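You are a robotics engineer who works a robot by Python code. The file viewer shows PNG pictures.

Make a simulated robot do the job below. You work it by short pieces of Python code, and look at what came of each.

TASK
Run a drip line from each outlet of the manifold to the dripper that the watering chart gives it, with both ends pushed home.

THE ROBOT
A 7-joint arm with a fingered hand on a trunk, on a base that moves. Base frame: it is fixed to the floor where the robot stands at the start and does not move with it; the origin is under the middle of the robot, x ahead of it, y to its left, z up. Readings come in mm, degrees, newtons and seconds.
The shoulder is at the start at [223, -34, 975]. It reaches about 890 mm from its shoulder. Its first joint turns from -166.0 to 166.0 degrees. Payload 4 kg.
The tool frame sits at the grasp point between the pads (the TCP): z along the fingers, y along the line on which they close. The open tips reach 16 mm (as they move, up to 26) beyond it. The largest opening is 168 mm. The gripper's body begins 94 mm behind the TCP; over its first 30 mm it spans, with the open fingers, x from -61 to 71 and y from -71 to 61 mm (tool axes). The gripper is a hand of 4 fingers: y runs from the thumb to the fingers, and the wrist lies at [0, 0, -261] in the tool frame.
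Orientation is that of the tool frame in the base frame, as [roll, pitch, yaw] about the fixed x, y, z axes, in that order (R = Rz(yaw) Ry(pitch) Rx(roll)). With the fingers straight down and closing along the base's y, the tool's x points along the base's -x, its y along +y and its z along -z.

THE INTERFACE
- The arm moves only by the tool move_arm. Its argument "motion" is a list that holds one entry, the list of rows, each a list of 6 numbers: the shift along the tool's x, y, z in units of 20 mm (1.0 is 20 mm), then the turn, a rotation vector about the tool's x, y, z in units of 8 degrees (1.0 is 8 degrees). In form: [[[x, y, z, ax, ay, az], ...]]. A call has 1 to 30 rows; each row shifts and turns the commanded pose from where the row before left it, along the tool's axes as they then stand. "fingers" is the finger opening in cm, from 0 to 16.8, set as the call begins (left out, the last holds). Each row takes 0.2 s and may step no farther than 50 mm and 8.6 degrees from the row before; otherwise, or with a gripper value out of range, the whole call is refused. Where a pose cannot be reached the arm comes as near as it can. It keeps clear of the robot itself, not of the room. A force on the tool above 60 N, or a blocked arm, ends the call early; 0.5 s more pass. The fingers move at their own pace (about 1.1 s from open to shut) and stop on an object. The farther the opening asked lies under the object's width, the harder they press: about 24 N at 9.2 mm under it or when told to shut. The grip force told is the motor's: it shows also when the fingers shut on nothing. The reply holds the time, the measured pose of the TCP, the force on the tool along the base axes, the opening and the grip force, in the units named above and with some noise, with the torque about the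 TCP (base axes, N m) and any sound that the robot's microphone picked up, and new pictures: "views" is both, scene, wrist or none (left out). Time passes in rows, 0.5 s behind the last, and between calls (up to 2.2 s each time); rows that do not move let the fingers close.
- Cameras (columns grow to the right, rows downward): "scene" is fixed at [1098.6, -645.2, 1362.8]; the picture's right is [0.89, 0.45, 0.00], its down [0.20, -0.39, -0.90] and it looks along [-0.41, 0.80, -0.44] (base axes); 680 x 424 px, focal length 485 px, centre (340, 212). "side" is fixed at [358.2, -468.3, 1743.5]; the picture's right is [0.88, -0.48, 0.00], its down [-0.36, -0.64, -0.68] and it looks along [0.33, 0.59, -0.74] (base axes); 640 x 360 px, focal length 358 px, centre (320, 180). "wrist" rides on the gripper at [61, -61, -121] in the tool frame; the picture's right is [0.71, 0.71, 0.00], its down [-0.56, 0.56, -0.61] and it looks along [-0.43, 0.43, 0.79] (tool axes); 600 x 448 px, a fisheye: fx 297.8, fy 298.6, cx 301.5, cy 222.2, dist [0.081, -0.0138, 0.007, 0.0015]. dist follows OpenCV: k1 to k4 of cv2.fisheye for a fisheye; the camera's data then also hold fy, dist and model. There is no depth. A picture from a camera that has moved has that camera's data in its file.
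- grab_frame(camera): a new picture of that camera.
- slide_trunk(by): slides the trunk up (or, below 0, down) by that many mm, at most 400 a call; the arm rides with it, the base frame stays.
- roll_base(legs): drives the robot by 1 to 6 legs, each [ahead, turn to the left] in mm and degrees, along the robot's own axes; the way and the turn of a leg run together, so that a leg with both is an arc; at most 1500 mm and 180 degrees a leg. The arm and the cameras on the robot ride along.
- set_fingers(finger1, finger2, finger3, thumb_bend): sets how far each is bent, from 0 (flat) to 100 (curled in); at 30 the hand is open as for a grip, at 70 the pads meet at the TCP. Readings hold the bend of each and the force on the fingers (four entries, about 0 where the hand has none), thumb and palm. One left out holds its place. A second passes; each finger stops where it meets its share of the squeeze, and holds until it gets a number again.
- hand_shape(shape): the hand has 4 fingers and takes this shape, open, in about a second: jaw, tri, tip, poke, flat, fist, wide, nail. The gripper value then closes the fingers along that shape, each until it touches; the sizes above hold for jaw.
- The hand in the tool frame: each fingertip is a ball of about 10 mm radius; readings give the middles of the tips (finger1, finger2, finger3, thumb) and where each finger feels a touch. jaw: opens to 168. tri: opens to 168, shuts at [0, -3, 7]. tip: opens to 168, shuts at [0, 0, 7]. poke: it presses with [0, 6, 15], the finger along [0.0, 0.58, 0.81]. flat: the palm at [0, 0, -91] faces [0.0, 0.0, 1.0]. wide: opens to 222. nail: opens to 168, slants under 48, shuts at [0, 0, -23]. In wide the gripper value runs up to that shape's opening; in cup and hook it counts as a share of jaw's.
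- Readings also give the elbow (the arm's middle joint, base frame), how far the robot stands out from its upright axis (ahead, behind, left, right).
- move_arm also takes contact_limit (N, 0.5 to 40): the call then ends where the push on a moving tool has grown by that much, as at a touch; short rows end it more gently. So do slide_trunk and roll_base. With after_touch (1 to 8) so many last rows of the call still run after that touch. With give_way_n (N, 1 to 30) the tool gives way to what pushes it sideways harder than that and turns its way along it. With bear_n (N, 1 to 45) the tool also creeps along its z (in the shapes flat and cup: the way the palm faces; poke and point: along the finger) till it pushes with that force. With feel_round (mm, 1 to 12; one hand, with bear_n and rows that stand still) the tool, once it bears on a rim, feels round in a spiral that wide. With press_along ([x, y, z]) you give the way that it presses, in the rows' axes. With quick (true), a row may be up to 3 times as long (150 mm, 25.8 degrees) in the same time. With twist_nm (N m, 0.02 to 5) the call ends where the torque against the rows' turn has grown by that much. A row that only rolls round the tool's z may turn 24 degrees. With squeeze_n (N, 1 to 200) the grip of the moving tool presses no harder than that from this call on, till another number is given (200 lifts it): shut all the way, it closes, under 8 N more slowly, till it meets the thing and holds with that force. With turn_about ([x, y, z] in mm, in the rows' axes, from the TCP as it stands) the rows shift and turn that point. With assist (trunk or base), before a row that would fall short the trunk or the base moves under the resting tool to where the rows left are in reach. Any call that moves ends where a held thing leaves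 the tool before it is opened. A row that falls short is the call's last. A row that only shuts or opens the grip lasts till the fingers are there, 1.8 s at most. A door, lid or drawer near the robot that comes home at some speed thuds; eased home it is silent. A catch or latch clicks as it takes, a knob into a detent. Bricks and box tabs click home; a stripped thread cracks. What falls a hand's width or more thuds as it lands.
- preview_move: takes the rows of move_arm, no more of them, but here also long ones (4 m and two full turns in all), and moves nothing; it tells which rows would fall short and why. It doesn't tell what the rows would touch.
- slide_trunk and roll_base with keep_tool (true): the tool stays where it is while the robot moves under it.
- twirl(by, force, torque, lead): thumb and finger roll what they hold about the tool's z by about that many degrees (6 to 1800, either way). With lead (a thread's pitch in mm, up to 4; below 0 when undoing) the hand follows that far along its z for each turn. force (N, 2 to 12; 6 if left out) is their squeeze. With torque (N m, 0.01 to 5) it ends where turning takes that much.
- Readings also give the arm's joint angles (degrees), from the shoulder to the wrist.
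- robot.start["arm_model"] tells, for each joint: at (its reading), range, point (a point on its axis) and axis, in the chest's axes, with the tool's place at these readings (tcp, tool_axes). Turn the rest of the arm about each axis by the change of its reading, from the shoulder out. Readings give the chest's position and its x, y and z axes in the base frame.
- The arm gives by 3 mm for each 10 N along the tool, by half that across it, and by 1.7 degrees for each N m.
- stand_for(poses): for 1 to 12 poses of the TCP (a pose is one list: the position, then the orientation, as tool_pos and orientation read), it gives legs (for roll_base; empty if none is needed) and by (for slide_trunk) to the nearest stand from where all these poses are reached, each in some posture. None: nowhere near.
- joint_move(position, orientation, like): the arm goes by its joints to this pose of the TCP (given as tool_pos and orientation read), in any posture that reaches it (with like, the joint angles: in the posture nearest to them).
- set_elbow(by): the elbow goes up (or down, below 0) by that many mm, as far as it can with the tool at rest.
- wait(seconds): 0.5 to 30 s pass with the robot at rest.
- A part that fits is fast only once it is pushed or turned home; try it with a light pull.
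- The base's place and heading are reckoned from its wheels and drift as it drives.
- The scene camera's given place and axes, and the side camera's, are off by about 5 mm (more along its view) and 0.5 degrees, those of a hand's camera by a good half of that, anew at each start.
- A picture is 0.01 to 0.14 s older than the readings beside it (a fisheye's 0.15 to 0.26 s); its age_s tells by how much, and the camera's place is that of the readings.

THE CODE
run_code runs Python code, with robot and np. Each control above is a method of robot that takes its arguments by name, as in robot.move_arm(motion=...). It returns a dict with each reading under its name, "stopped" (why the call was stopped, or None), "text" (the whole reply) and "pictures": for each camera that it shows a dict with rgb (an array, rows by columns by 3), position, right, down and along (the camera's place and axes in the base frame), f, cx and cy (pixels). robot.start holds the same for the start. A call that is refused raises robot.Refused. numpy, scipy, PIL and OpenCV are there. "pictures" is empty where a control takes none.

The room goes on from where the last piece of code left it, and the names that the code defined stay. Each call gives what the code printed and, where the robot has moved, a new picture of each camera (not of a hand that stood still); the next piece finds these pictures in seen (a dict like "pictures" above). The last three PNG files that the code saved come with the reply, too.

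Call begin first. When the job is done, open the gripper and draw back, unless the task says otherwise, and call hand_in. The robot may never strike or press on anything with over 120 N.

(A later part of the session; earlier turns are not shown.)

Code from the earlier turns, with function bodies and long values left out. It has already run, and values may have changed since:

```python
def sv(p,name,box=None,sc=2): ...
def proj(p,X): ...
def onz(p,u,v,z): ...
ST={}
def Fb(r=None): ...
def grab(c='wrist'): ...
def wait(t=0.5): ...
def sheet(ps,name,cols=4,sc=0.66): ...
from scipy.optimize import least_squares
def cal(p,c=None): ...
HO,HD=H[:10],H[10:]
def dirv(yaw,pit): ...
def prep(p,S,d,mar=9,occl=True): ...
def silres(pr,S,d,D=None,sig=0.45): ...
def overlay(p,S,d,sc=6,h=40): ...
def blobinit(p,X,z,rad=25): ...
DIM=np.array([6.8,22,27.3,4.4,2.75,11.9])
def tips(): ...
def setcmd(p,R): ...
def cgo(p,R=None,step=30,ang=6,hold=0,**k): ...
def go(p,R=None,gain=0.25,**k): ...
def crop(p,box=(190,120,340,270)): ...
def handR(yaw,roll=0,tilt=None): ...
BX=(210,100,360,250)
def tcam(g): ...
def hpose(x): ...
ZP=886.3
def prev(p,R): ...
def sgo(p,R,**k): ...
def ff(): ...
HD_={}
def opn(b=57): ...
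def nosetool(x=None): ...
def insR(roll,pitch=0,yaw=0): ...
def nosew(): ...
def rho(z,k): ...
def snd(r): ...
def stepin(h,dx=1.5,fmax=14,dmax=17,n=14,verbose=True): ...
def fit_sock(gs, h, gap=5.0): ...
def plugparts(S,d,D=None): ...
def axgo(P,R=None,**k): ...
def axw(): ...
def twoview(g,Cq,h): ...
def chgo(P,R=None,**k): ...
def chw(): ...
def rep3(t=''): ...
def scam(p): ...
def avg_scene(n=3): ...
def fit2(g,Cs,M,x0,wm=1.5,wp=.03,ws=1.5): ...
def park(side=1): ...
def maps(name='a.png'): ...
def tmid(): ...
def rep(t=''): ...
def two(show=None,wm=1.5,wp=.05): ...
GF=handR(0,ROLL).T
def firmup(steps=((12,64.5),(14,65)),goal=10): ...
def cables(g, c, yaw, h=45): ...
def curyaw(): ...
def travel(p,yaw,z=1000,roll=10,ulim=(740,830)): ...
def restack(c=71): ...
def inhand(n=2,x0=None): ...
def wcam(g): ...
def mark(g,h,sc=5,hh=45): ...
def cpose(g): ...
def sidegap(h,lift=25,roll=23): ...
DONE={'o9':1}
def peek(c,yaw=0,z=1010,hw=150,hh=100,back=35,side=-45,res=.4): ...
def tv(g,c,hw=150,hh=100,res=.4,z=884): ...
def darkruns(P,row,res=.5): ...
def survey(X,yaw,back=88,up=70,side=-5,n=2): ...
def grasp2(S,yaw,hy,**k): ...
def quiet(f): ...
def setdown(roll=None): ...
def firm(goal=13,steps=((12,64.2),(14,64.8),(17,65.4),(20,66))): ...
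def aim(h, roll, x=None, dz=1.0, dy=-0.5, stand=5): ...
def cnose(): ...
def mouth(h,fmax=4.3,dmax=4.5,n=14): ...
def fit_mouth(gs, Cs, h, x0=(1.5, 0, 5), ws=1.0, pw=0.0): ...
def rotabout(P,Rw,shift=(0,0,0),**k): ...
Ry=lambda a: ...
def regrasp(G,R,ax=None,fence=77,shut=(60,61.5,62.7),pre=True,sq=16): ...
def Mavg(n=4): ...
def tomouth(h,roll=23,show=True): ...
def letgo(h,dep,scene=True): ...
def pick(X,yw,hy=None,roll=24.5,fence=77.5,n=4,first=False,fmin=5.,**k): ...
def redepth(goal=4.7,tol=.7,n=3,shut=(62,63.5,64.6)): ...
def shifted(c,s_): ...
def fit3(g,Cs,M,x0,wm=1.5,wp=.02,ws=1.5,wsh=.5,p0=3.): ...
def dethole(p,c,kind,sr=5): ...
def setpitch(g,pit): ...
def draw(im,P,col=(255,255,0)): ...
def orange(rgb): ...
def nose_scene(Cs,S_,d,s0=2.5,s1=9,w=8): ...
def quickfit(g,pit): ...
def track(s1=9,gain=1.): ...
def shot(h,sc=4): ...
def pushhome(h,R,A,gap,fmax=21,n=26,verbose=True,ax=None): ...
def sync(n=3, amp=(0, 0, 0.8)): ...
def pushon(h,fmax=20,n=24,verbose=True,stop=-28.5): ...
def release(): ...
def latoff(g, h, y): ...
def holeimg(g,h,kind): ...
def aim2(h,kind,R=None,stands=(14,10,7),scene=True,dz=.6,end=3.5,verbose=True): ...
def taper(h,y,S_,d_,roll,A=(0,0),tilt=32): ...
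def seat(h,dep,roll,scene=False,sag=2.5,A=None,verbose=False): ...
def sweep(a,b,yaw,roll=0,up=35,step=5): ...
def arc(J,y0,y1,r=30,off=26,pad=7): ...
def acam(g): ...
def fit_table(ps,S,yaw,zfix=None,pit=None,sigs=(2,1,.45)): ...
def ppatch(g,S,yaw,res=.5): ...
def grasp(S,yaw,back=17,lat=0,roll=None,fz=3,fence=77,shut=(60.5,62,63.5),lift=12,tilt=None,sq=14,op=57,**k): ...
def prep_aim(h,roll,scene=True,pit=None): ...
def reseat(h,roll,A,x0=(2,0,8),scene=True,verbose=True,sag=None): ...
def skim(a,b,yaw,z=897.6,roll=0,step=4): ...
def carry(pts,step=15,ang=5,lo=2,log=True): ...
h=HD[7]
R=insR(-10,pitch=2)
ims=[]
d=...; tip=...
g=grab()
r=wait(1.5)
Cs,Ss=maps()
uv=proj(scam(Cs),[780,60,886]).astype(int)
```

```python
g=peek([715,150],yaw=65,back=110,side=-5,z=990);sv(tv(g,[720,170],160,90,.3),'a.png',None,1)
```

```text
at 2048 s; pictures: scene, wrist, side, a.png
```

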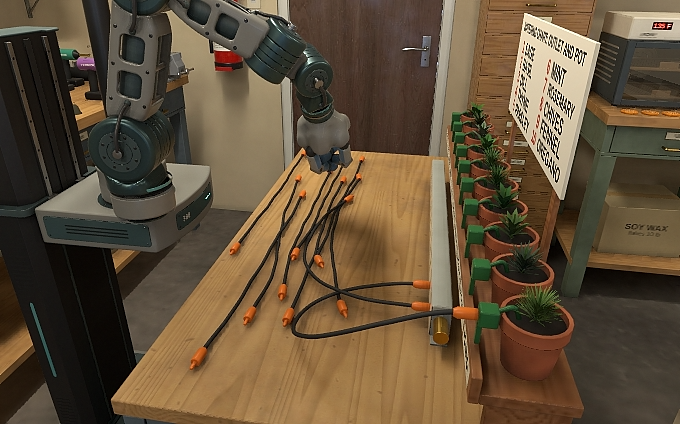

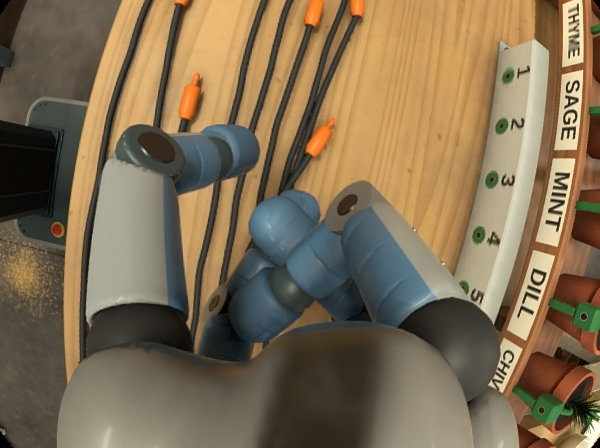

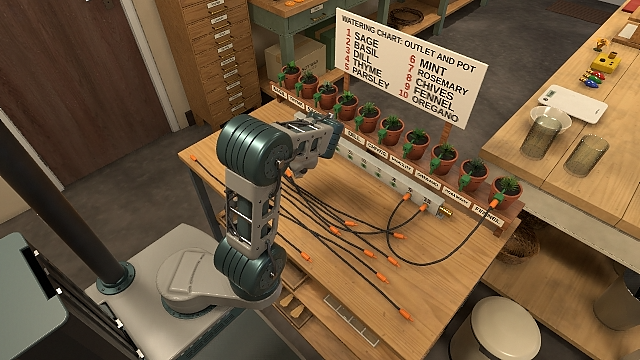

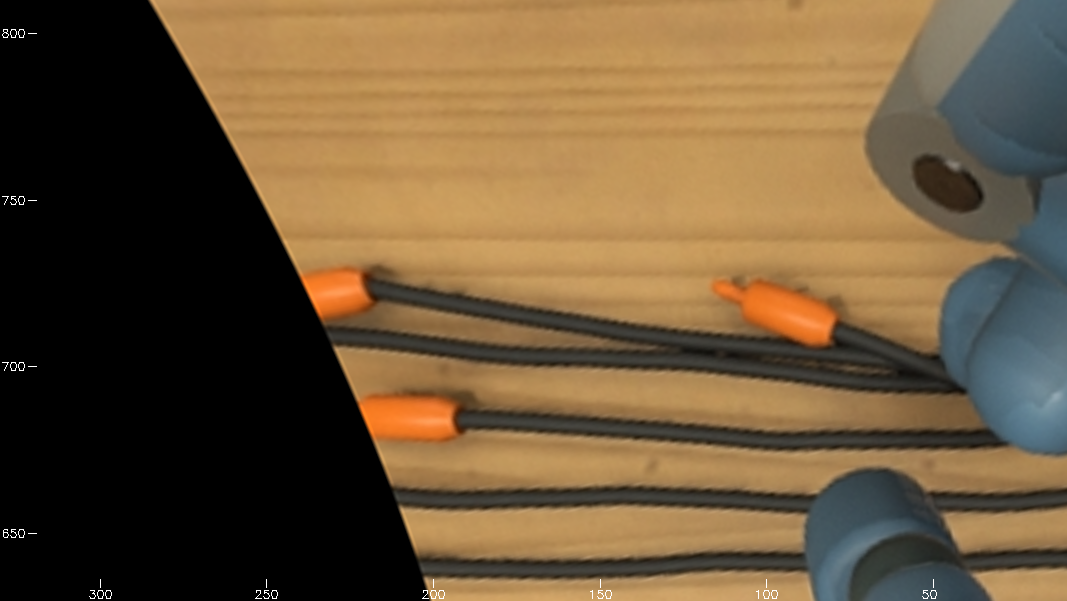

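```python
def skim(a,b,yaw,z=897.8,roll=0,step=4):
    R=handR(yaw,roll);t=tips()[3]
    go(np.r_[a,930]-R@t,R);go(np.r_[a,905]-R@t,R);sync(2);cgo(np.r_[a,z]-R@t,R,step=2,hold=1);print(Fb())
    for q in np.atleast_2d(b): cgo(np.r_[q,z]-R@t,R,step=step);print(Fb(),ff())
    cgo(ST['cp']+[0,0,35],step=15)
skim([694,96],[[715,88],[752,72]],25)
S,yw,hy=survey([765,85],62,up=60);sv(ST['P'],'a.png',None,1.6)
```

```text
[ 0.3  0.  -0.3]
[-0.1  0.   0.1] (0.1, 0.2)
[-0.8  0.   3.4] (0.1, 3.4)
Traceback (most recent call last):
  File "code154", line 7, in <module>
    S,yw,hy=survey([765,85],62,up=60);sv(ST['P'],'a.png',None,1.6)
            ~~~~~~^^^^^^^^^^^^^^^^^^^
  File "code92", line 15, in survey
    x,e=fit_table([g],b[1]+11*d,yaw,zfix=ZP,sigs=(3,1.5,.45));dd=np.linalg.norm(x[:2]-X[:2]);dy=abs(x[3]-yaw);X,yaw=x[:3],x[3]
                      ~^^^
TypeError: 'NoneType' object is not subscriptable
at 2062 s; pictures: scene, wrist, side
```

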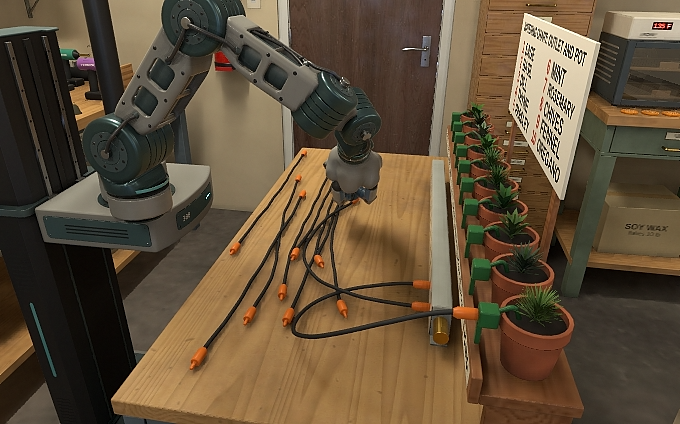

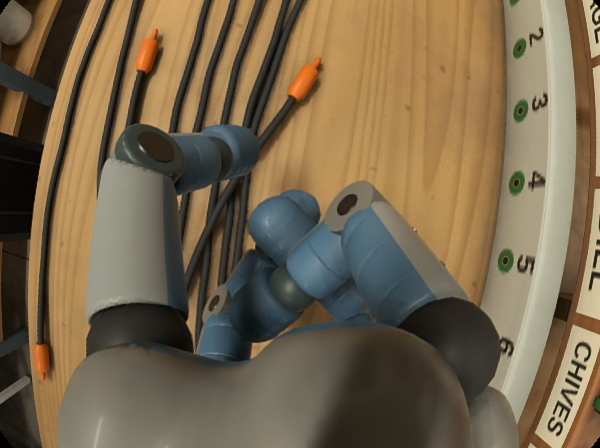

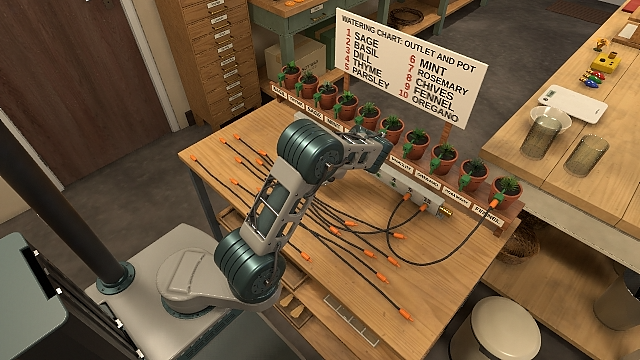

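```python
g=grab();b=blobinit(cal(g),np.array([735,95,ZP]),ZP,40);x,e=fit_table([g],b[1]+11*dirv(62,0),62,zfix=ZP,sigs=(3,1.5,.45));print(x,e)
S,yw=x[:3],x[3];d=dirv(yw,0);l=np.array([-d[1],d[0],0]);c=S-17*d
sweep((c+18*l+8*d)[:2],[(c+15*l)[:2],(c-12*l-2*d)[:2]],25)
S,yw,hy=survey(S-24*l,yw-5,up=60);sv(ST['P'],'a.png',None,1.6)
```

```text
[734.9 101.2 886.3  69.8   0. ] 0.1459580541460954
thumb z 891.7 892.7
survey [729.2 104.  886.3] 70.0 0.16 cable {33: np.float64(0.5), 43: np.float64(0.5), 53: np.float64(1.5)} hand yaw 70.0
at 2075 s; pictures: scene, wrist, side, a.png
```

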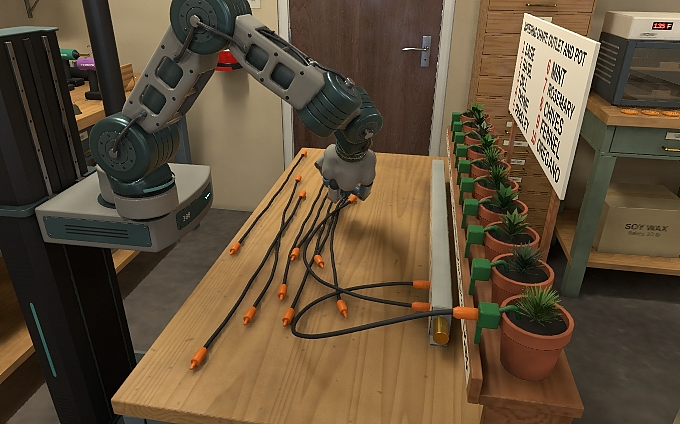

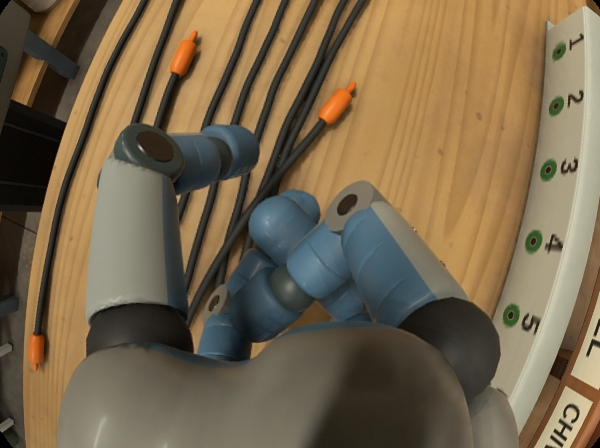

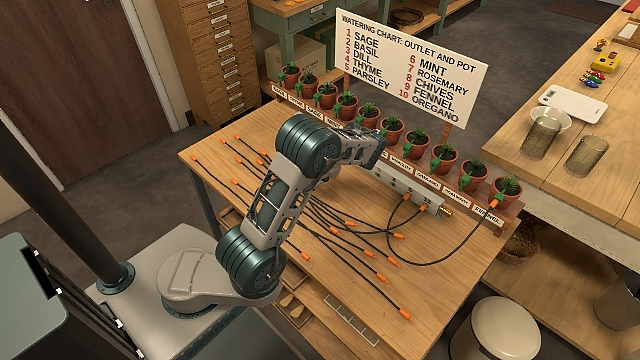

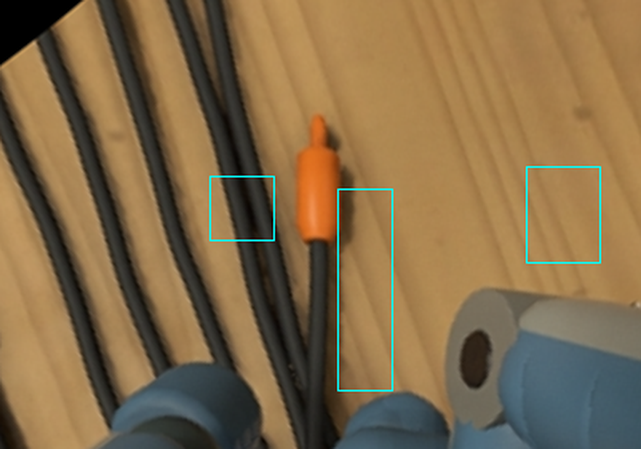

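```python
sweep([725,138],[[700,130],[696,105],[694,88]],25)
S,yw,hy=survey(S,yw,up=60);sv(ST['P'],'a.png',None,1.6)
```

```text
thumb z 892.4 892.4
survey [717.5 106.8 886.3] 74.7 0.21 cable {33: np.float64(1.0), 43: np.float64(1.5), 53: np.float64(2.5), 63: np.float64(4.5), 73: np.float64(6.8)} hand yaw 74.7
at 2088 s; pictures: scene, wrist, side, a.png
```

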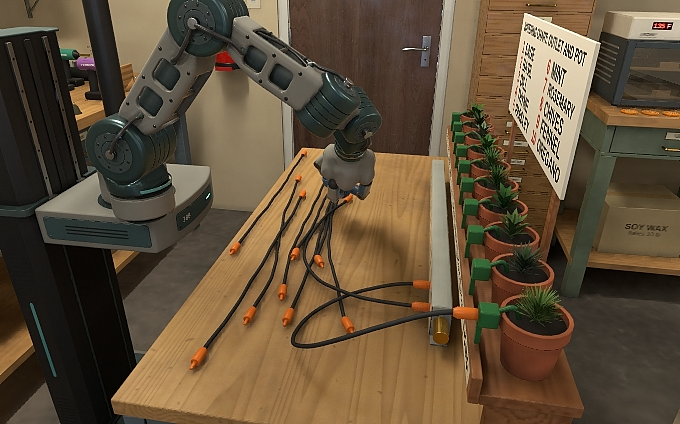

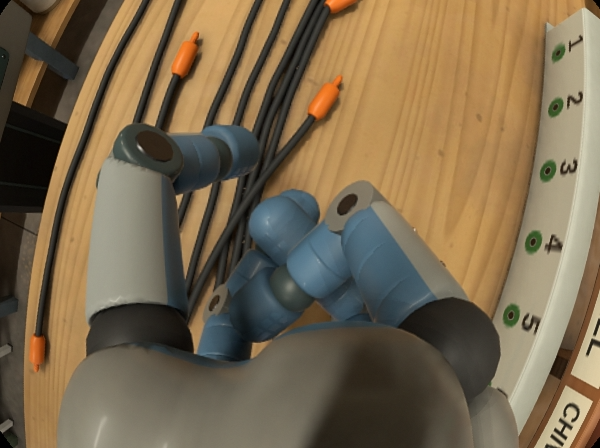

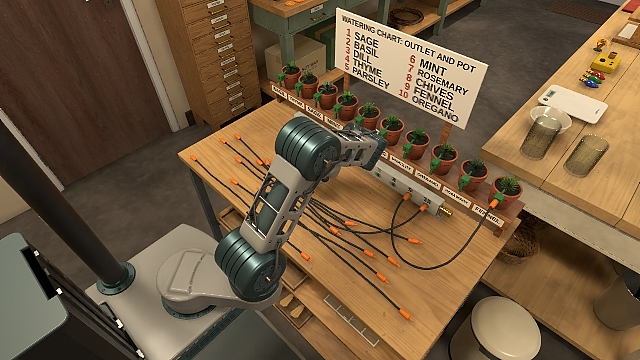

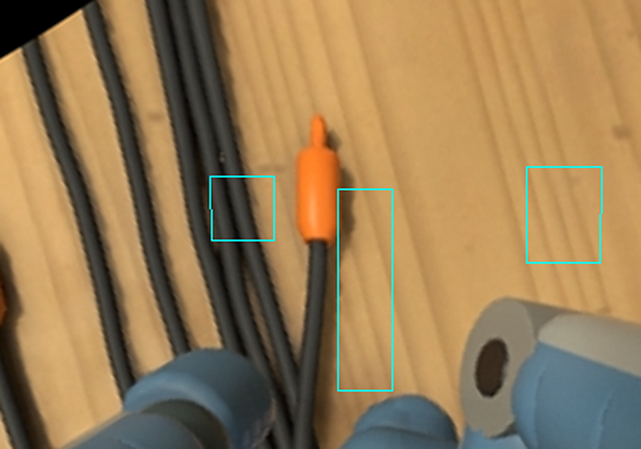

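```python
ok=pick(S,yw,hy,op=59.5,lat=-8,n=3)
if ok:
    h=HO[5];inhand(1);ims=[crop(HD_['g'],BX)]
    try: carry([([745,80,915],60,23),([795,40,920],35,22),([835,-20,915],12,20),([856,h[1],908],0,20)])
    finally: sheet(ims,'a.png',6,1.4)
```

```text
down 2.7 (3.9, 0.1) [891.2 893.9] shut 3.1 (8.5, 10.3) [891.4 892.2] up (9.8, 8.5) [77.0, 63.0]
   hold [  3.   -4.7   1.   -0.5 -19.4   6.2] (9.8, 8.6)
in hand [ 2.4 12.6  2.8 -1.7 -0.4 14.1] 0.22 M [  1.  -12.4   3.1] nose [28.4 11.8  2.6] ff (9.8, 8.5)
[745  80 915] 60 (9.1, 7.8) [  1.2 -11.1   3.5] [ 0.8  0.8 -0.9]
[795  40 920] 35 (9.0, 7.6) [  0.8 -12.4   3.5] [-0.3  0.4 -0.7]
[835 -20 915] 12 (8.8, 7.5) [  1.1 -11.9   3.7] [-0.4 -0.2 -0.3]
[856. -72. 908.] 0 (9.0, 7.5) [  0.8 -11.8   3.8] [-0.2 -0.1  1.3]
at 2110 s; pictures: scene, wrist, side, a.png
```

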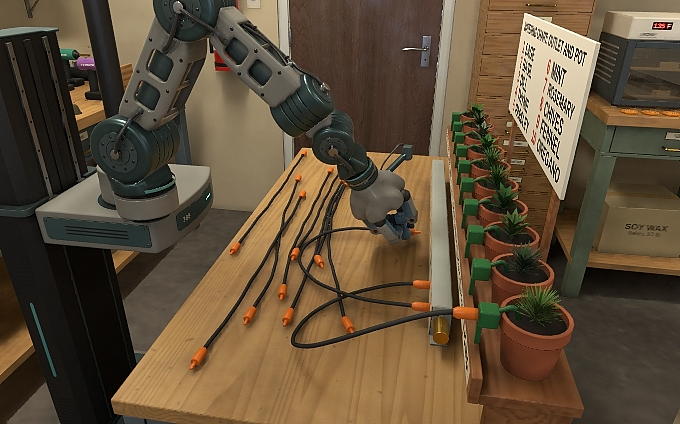

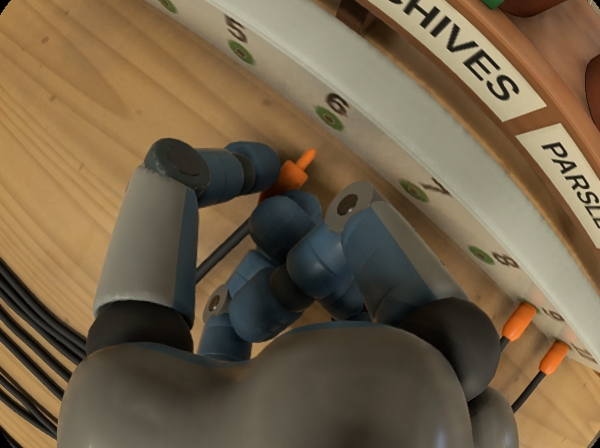

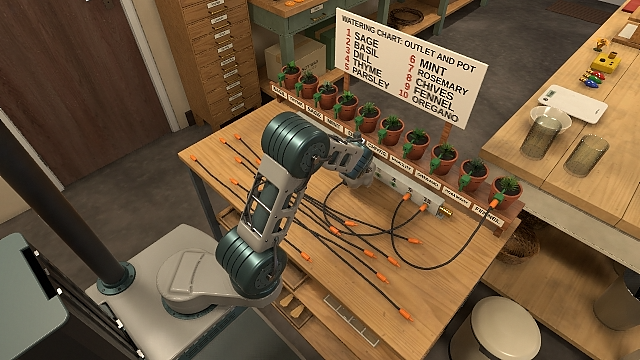

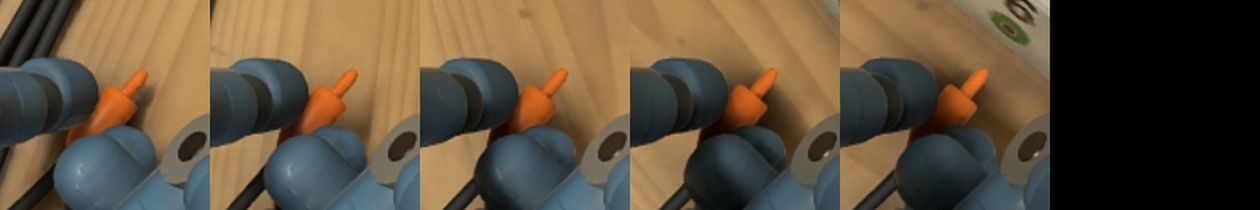

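```python
def mouth(h,fmax=4.8,dmax=5.,n=16,verbose=True):
    log=[];slip=0;x5=HD_['x'][5]
    for i in range(n):
        d=cnose()[0]-h[0];F=Fb();lat=np.clip(F[1:]*.35,-.6,.6)*(np.abs(F[1:])>.6)*(d>0)
        if F[0]<-3.3: lat=lat+np.array([[0,.7],[0,-.7]][i%2])
        r=cgo(ST['cp']+[2 if d<-2.5 else (1 if F[0]>-fmax+.7 else .3),*lat],hold=3);F=Fb();d=cnose()-h
        if r['stopped']: setcmd(ST['p'],ST['R'])
        if F[0]<-2.5 and min(ff())>1: slip=x5-shoulder(grab())
        dep=d[0]+F[0]*.4-slip
        if d[0]>-1: log.append('%.1f/%.1f'%(dep,-F[0]))
        if -F[0]>fmax+1 or dep>dmax or min(ff())<2 or slip>2.5 or r['stopped']: break
    print('  mouth',' '.join(log),'| lat',d[1:],'slip',round(slip,1),'F',F,ff());return dep
def shoulder(g):
    # where the shoulder stands in the hand, from the body's outline only
    c=tcam(g);x=HD_['x'].copy();S_,d=hpose(x);p,G,a=prep(c,S_,d,6);q=proj(p,S_+2.5*d);dd=proj(p,S_+8*d)-q;k=(G-q)@dd<0;pr=(p,G[k],a[k])
    def f(y): z=x.copy();z[[1,3,5]]=y;return np.r_[silres(pr,*hpose(z),None,.6),(z[[1,3]]-x[[1,3]])*[.5,.2]]
    return least_squares(f,x[[1,3,5]],loss='soft_l1',f_scale=.3,max_nfev=8).x[2]
def sagof(dep): return float(np.clip(11-1.5*dep,3,10))
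def look_mouth(h,dep,scene=False,back=14):
    F=Fb();cgo(ST['cp']+[min(0,F[0]*.3),0,0],hold=1);opn(57);cgo(ST['cp']+ST['cR']@[0,2,0]);r=cgo(ST['cp']+[-back,0,0]+ST['cR']@[0,1,-4],step=5,hold=2)
    if r['stopped']: setcmd(ST['p']-ST['E'],ST['R'])
    g=grab();Cs=avg_scene(2) if scene else None
    y,S_,d_,ims=fit_mouth([g],Cs,h,x0=(max(dep,1),0,sagof(dep)),pw=0);y0=y.copy()
    if not scene:
        y,S_,d_,ims=fit_mouth2(g,h,y[0],sagof(y[0]))
    print('  in mouth',y0[:3],y);ST['ims']=ST.get('ims',[])[-2:]+ims[:1];return y,S_,d_
def fit_mouth2(g,h,dep,pit):
    c=wcam(g);y=np.r_[dep,0,0,0.]
    def pose(y): d=dirv(y[1],pit);return h+(y[0]-DIM[5])*d,d
    m,uv,X=dethole(c,h,'o' if h[2]<950 else 'd');s0=uv-proj(c,h) if m>.5 else np.zeros(2);s0=np.clip(s0,-4,4);y[2:]=s0
    for sig in (2,.6):
        S_,d=pose(y);p,G,a=prep(shifted(c,y[2:]),S_,d,10 if sig>1.5 else 5);q=proj(p,h-1.5*d);dd=proj(p,h+3*d)-q;k=(G-q)@dd<0
        f=lambda y:np.r_[silres((shifted(c,y[2:]),G[k],a[k]),*pose(y),None,sig),(y[2:]-s0)*.5]
        y=least_squares(f,y,loss='soft_l1',f_scale=.3,max_nfev=15).x
    S_,d=pose(y);return np.r_[y[:2],pit,y[2:]],S_,d,[overlay(shifted(c,y[2:]),S_,d,5,45)]
def deepen(h,y,S_,d_,A,roll=3,tilt=37,back=17):
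    G=S_-back*d_+np.r_[0,A]
    quiet(lambda:regrasp(G,handR(y[1],roll,tilt),ax=np.array([.5,-13,1.8]),fence=77.5,shut=(60,62,63.5,64.6),pre=False,sq=14));wait(1.5)
    return redepth(goal=4.7,tol=.8)
R=prep_aim(h,20);aim2(h,'o',R,verbose=False);print(ST['E'],HD_['x']);dep=mouth(h);ST['ims']+=[mark(grab(),h)];A=(cnose()-h)[1:]
if dep>2.5 and min(ff())>2:
    y,S_,d_=look_mouth(h,dep,back=8);deepen(h,y,S_,d_,A);ST['ims']+=[mark(grab(),h)]
sheet(ST['ims'],'a.png',4,.75)
```

```text
x [ 2.8 12.6  1.9 -0.6 -5.8 15. ] tilt 35.0
[0.8 0.1 0.4] [ 2.8 12.6  1.9 -0.4 -6.3 14.9]
  mouth -0.5/0.1 0.3/0.4 1.0/1.3 1.8/1.8 2.1/3.2 2.3/5.0 2.7/4.6 2.7/5.1 3.1/5.1 2.6/5.8 2.5/5.9 | lat [-0.5 -0.4] slip 1.1 F [-5.9  1.  -0.1] (7.3, 7.2)
  in mouth [  4.   -0.4 -25. ] [ 2.4 -1.9  5.  -1.  -0.4]
   touch [  1.   -7.1  -2.8   1.  -18.9   5.1] (12.5, 11.7) [-1.9  0.4  0.2]
at 2140 s; pictures: scene, wrist, side, a.png
```

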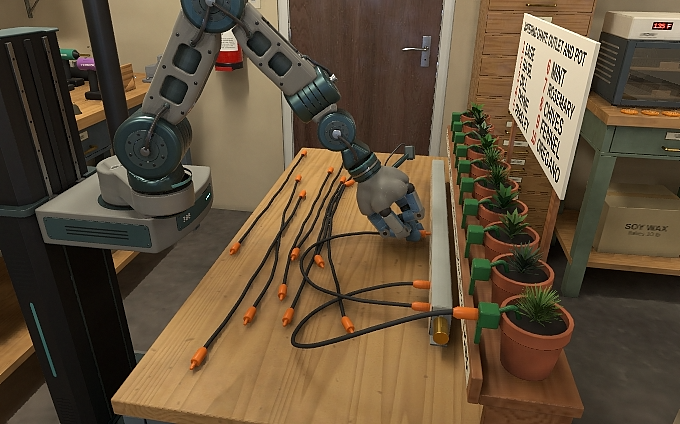

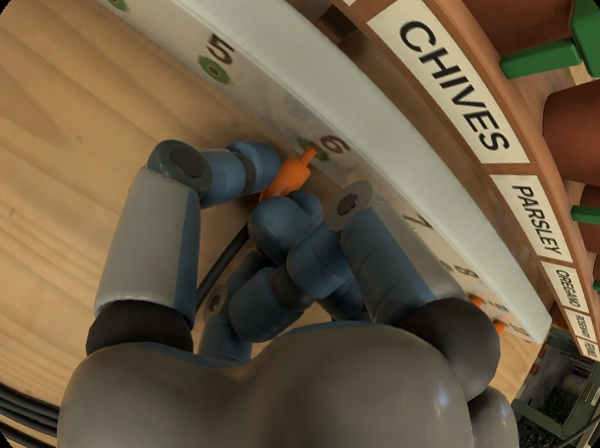

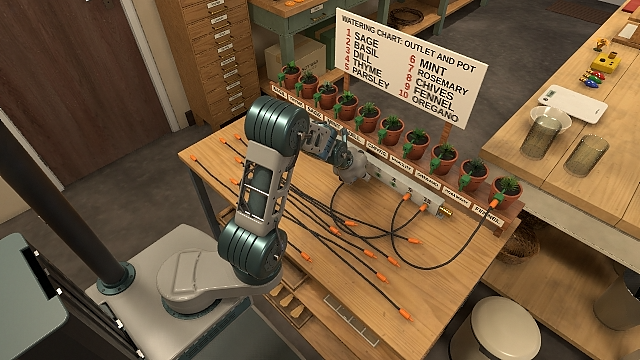

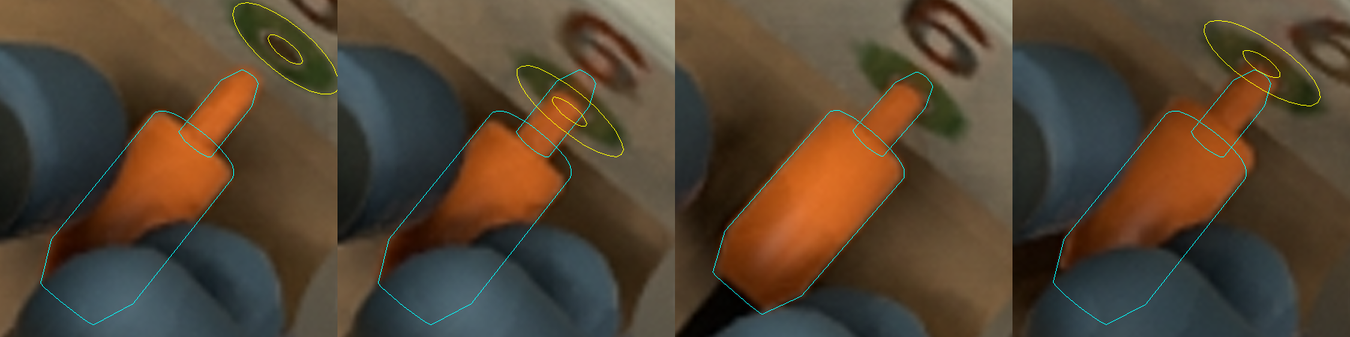

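```python
def pullout():
    for i in range(2): cgo(ST['cp']+[-3,0,0],hold=1)
    cgo(ST['cp']+[-14,0,3],step=7);M=tmid();HD_['M']=M;HD_['x']=np.r_[GF.T@M,0,-2,17.];quickfit(grab(),-2);print('  out',HD_['x'],ff())
def dmouth(h,roll,maxtilt=40,mintilt=12,fmax=6.5,dmax=5.5,sz=0.):
    global ims
    M=tmid()
    if M is not None: HD_['M']=M;HD_['x'][[0,2]]=(GF.T@M)[[0,2]]
    tip,d=track();tip,d=track();R=insR(roll,pitch=0);tl=np.degrees(np.arcsin((R@[0,0,1])[0]))
    if tl<mintilt: R=Ry(-(mintilt-tl))@R
    print('  x',HD_['x'],'tilt',round(tl,1),prev(h+[-20,0,0],R)[:40]);ims=[];hy=[]
    cgo(ST['cp']+(h+[-11,0,sz]-tip)+(ST['cR']-R)@nosetool()[0],R,step=12,ang=6,hold=2)
    for a in (-6,-2,.5):
        tip,d=track();g,Cs,tp,tR=ST['tr'];cam=wcam(g);m,uv,X=dethole(cam,h,'d');rn=g['tp']+g['tR']@nosetool()[0]
        e=h+[a,0,sz]-tip;hy.append(tip[1]-h[1]);ims.append(shot(h));e[1:]*=.8
        print('  tip',tip-h,np.degrees(d[1:]),'pit',HD_['x'][4].round(1),'hole',m,(onz(cam,*uv,h[2])-h)[:2],ff(),tmid())
        r=cgo(ST['cp']+e,step=8,hold=2)
        if r['stopped'] or min(ff())<2: return -9
    ST['E']=h+[.5,0,sz]-(ST['cp']+ST['cR']@nosetool()[0])
    dep=mouth(h,fmax=fmax,dmax=dmax,n=12);g=grab();ST['tr']=(g,grab('scene'),g['tp'],g['tR']);ims.append(shot(h));return dep
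pullout();h=HD[7];ims=[]
carry([([835,-110,950],3,5,36),([850,-200,1000],3,8,36),([890,h[1],1018],0,10,32)],step=20,log=False)
dep=dmouth(h,10);sheet(ims,'a.png',len(ims),1.1)
```

```text
out [ 1.4 12.7  4.8 -0.8 -2.  17.9] (12.6, 11.4)
  x [ 1.5 12.2  5.4 -2.  -4.3 17.6] tilt 33.1 every row is in reach
  tip [-11.1   0.2  -0.2] [-1.6 -1.2] pit -5.7 hole 0.55 [0.4 0.4] (13.0, 11.4) [  1.2 -13.2   1.2]
  tip [-4.9 -1.1  0.4] [-3.4 -1.3] pit -6.2 hole 0.42 [ 0.5 -0.5] (13.1, 11.4) [  1.3 -13.2   1.6]
  tip [-2.2 -1.4  0.6] [-4.5  0. ] pit -5.2 hole -1 [1.8 3.3] (13.2, 11.5) [  1.4 -12.7   0.9]
  mouth 1.4/0.2 1.9/1.4 1.7/2.6 2.5/2.9 2.9/4.0 3.7/4.7 4.2/5.2 5.5/5.1 5.5/6.4 4.5/8.0 | lat [ 1.  -1.5] slip 2.1 F [-8.  -0.   0.5] (13.1, 11.4)
at 2161 s; pictures: scene, wrist, side, a.png
```

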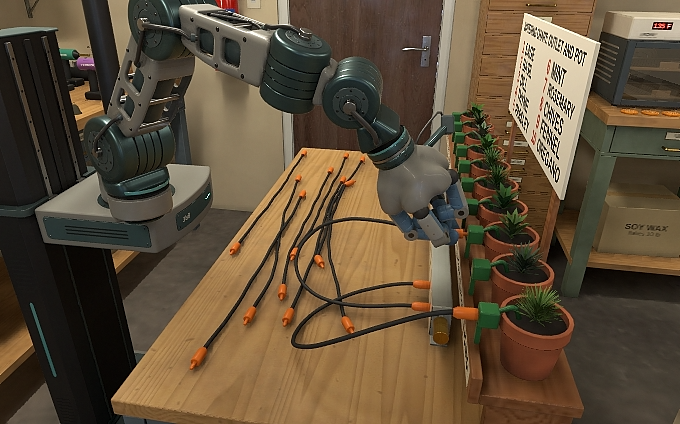

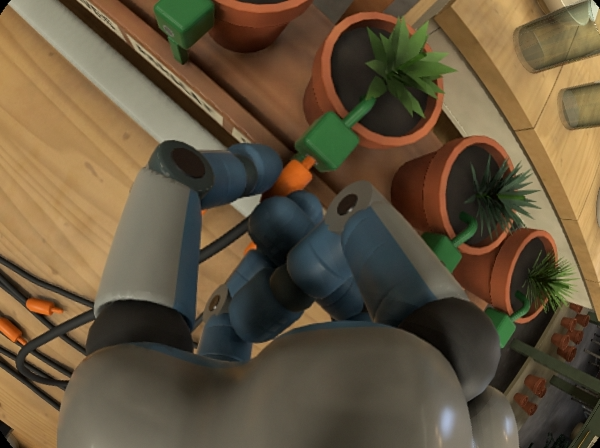

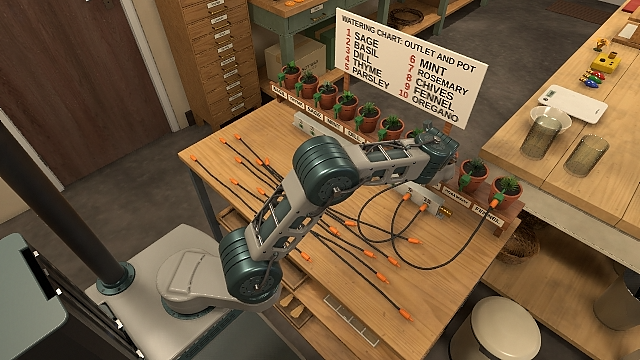

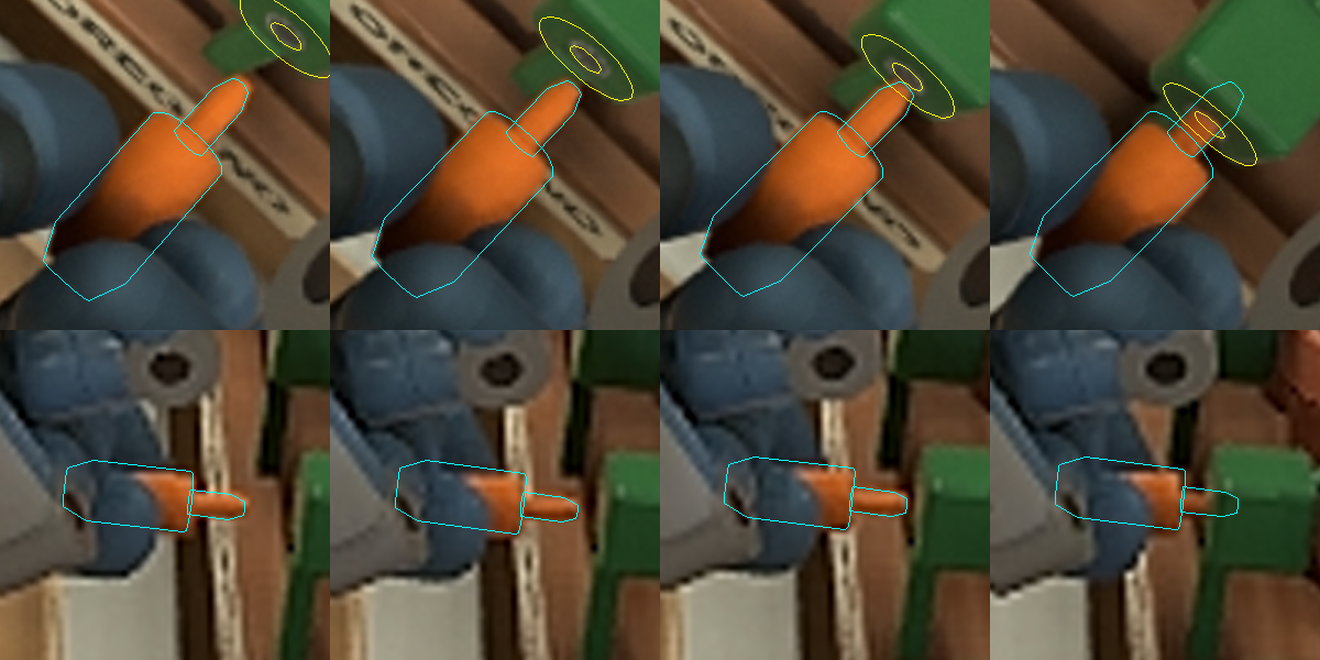

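```python
def seat(h,dep,roll,scene=False,A=None,verbose=False,sag=None,tilt=32):
    A=(cnose()-h)[1:] if A is None else A;ST['A']=A
    y,S_,d_=look_mouth(h,dep,scene=scene)
    if sag is not None: y[2]=sag
    y[2]=np.clip(y[2],-6,9)*.8;d_=dirv(y[1],y[2]);S_=h+(y[0]-DIM[5])*d_
    if not taper(h,y,S_,d_,roll,A,tilt): print('no taper grip');return None
    L=pushon(h,verbose=verbose);g=grab();ST['ims']+=[overlay(wcam(g),h,dirv(0,0),5,45)];return L
ST['ims']=[];L=seat(h,dep,8,scene=True,verbose=True);ST['ims']+=[overlay(scam(avg_scene(2)),h,dirv(0,0),9,25)];sheet(ST['ims'],'a.png',3,.9)
```

```text
in mouth [ 5.5 -5.6 -2.3] [ 5.5 -5.6 -2.3 -0.  -0.1  1.1  0.9]
  gripped [-5.2  0.5  0.2] (6.0, 4.0) [[4.6, -5.0, 6.1], [5.2, -11.8, 6.8]]
  level -0.6 [-6.1  0.8 -0.3] (6.2, 5.2) [[3.9, -4.6, 3.8], [5.2, -10.7, 7.3]]
   [-38.4   2.8  -0.9] F [-9.6  0.2  0.1] (7.8, 5.0) [ 4.6 -7.8  5.5] []
   [-38.    1.9  -0.7] F [-13.1   0.3   0. ] (10.9, 7.2) [ 5.  -8.4  6.8] []
   [-34.    1.6  -1.5] F [-11.3   1.1  -0. ] (9.5, 7.3) [ 4.8 -7.8  5.8] []
   [-34.3   1.3  -0.8] F [-16.7   2.3  -0. ] (13.4, 7.3) [ 4.  -8.2  6.8] []
   [-33.8   0.9  -1.7] F [-18.5   1.4   0.1] (16.3, 7.7) [ 3.9 -8.2  6.8] []
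   [-32.9   2.2  -1.1] F [-19.1   1.   -0.1] (17.2, 7.2) [ 4.5 -8.2  6.3] []
   [-32.9   2.1  -1.3] F [-20.8   2.6   1.3] (17.8, 5.7) [ 4.8 -8.4  6.8] []
   [-32.9   1.9  -1.3] F [-18.6   3.    0.2] (16.2, 7.1) [ 4.9 -7.8  6.7] []
   [-33.    1.9  -0.6] F [-19.9   1.9  -0.1] (16.9, 7.5) [ 4.2 -8.2  6.8] []
  end: at [-32.9   2.   -1.1] F [-19.6   2.1   0.3] steps 9 from -38.4 touch [[4.0, -5.4, 6.2], [4.3, -10.9, 7.3]] (16.9, 7.5)
at 2183 s; pictures: scene, wrist, side, a.png
```

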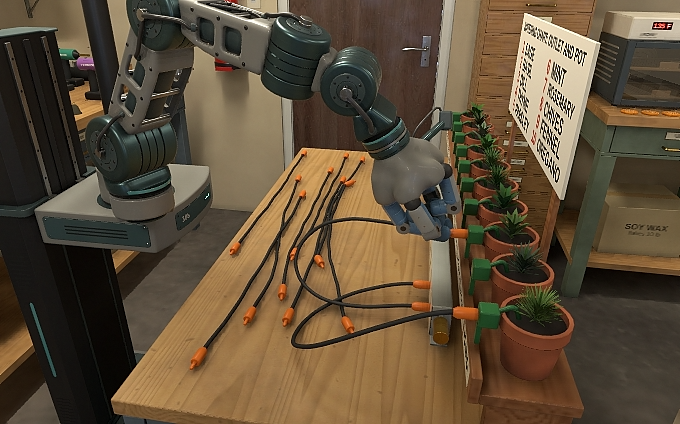

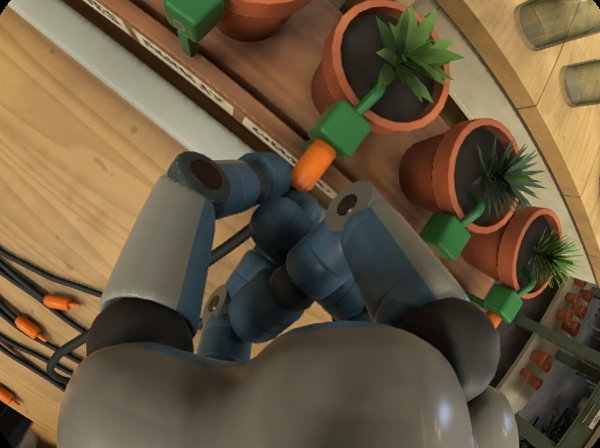

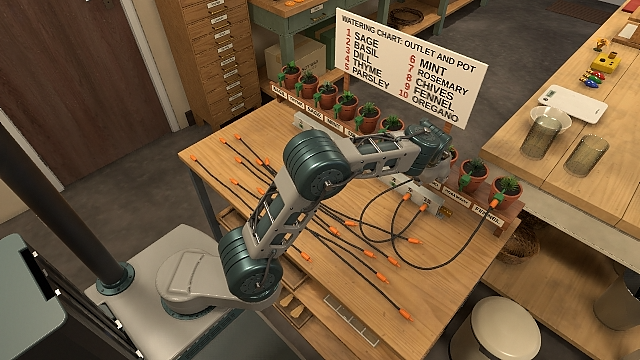

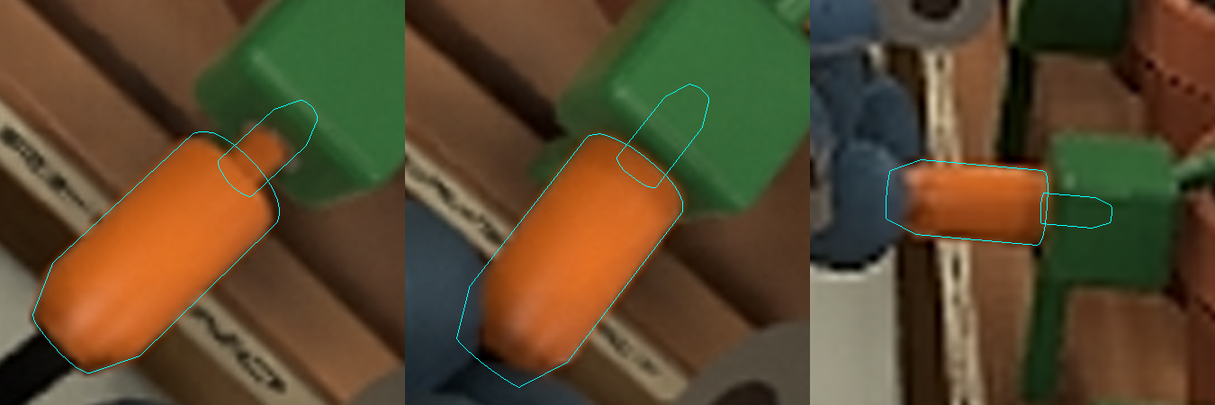

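```python
import inspect,time
release()
print(Fb(),ff())
```

```text
[ 0.1 -0.7 -1. ] (0.1, 0.0)
at 2188 s; pictures: scene, wrist, side
```

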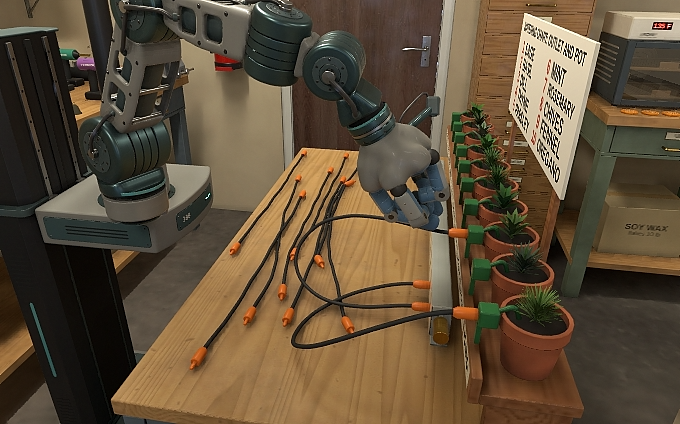

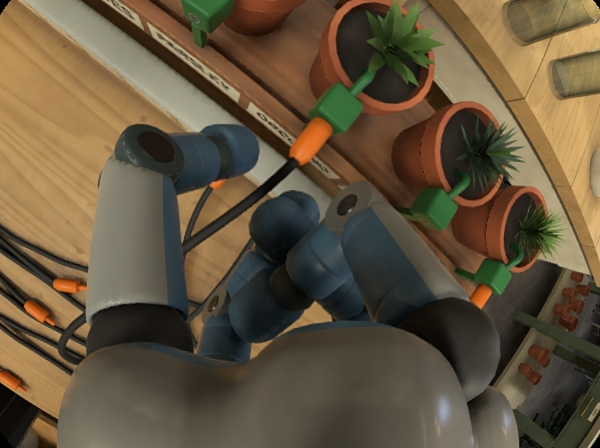

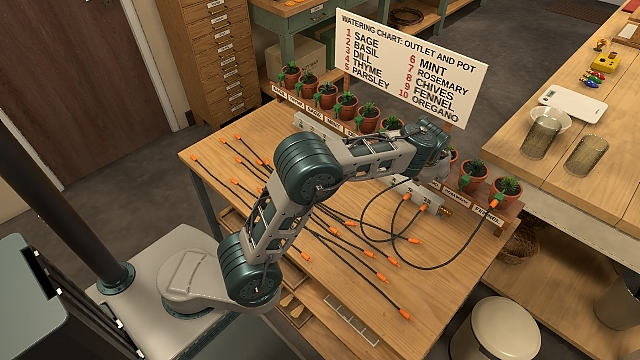

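```python
DONE['d8']=1
go(ST['cp']+[-20,0,40]); sgo([780,-250,1095],handR(0,0)); park(1); Cs,Ss=maps()
print(DONE)
```

```text
{'d10': 1, 'o10': 1, 'o9': 1, 'd8': 1}
at 2195 s; pictures: scene, wrist, side, a.png
```

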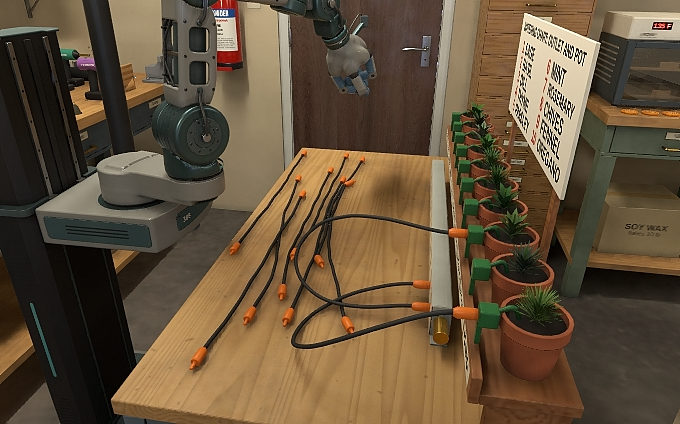

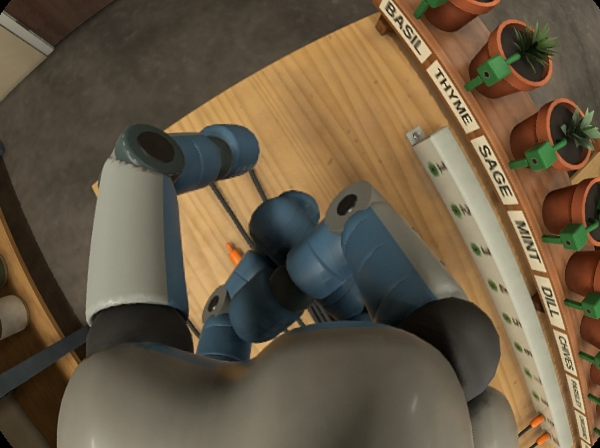

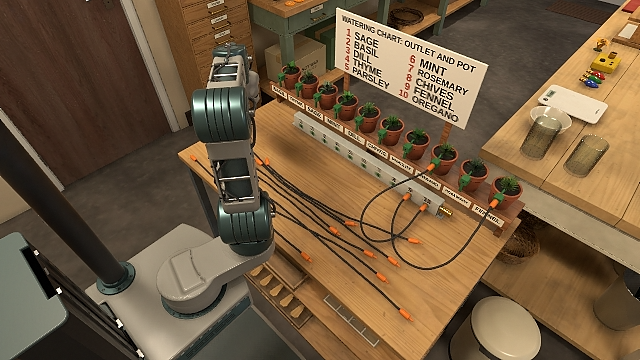

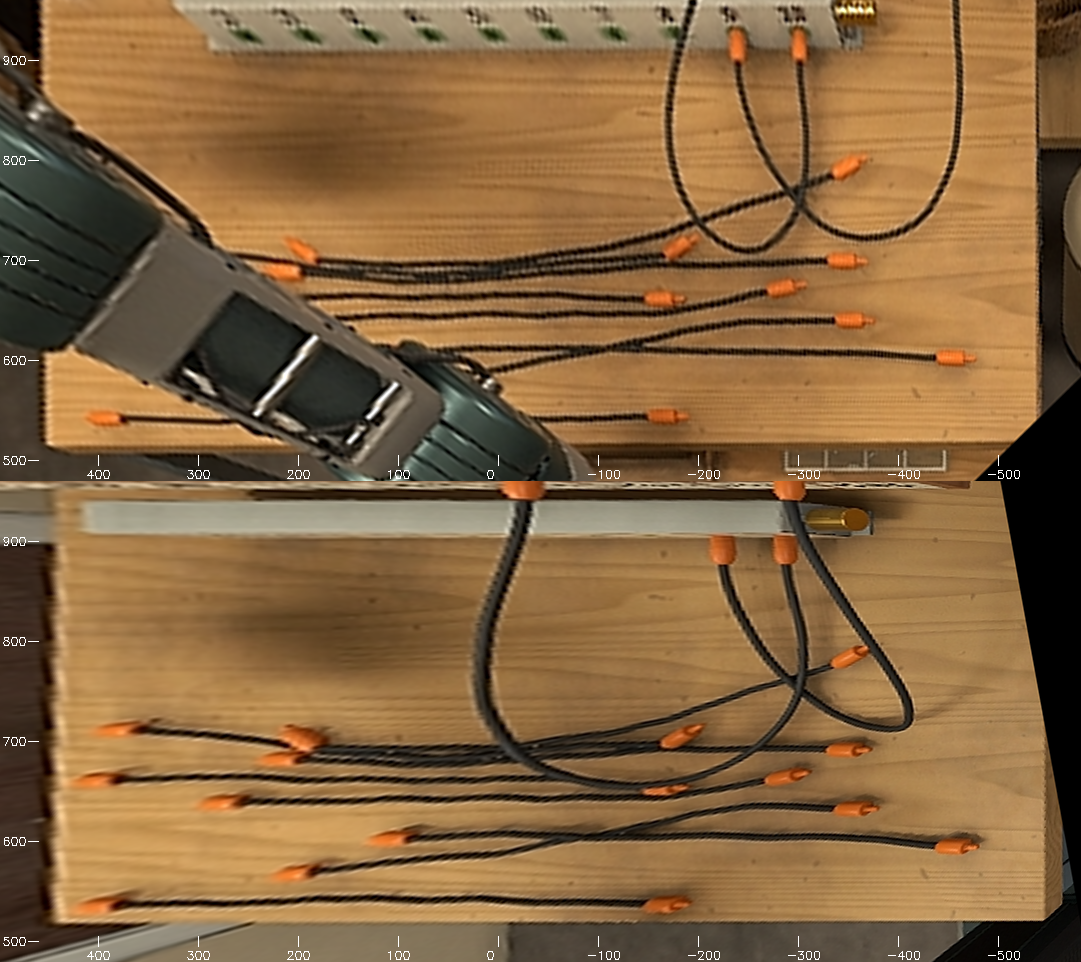

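```python
g1=peek([700,200],yaw=30,z=990,back=70,side=-30);i1=tv(g1,[690,210],150,90,.4)
g2=peek([705,-185],yaw=-50,z=985,back=85,side=-20);i2=tv(g2,[690,-170],150,90,.4)
sv(np.vstack([i1,i2]),'a.png',None,1)
```

```text
at 2203 s; pictures: scene, wrist, side, a.png
```

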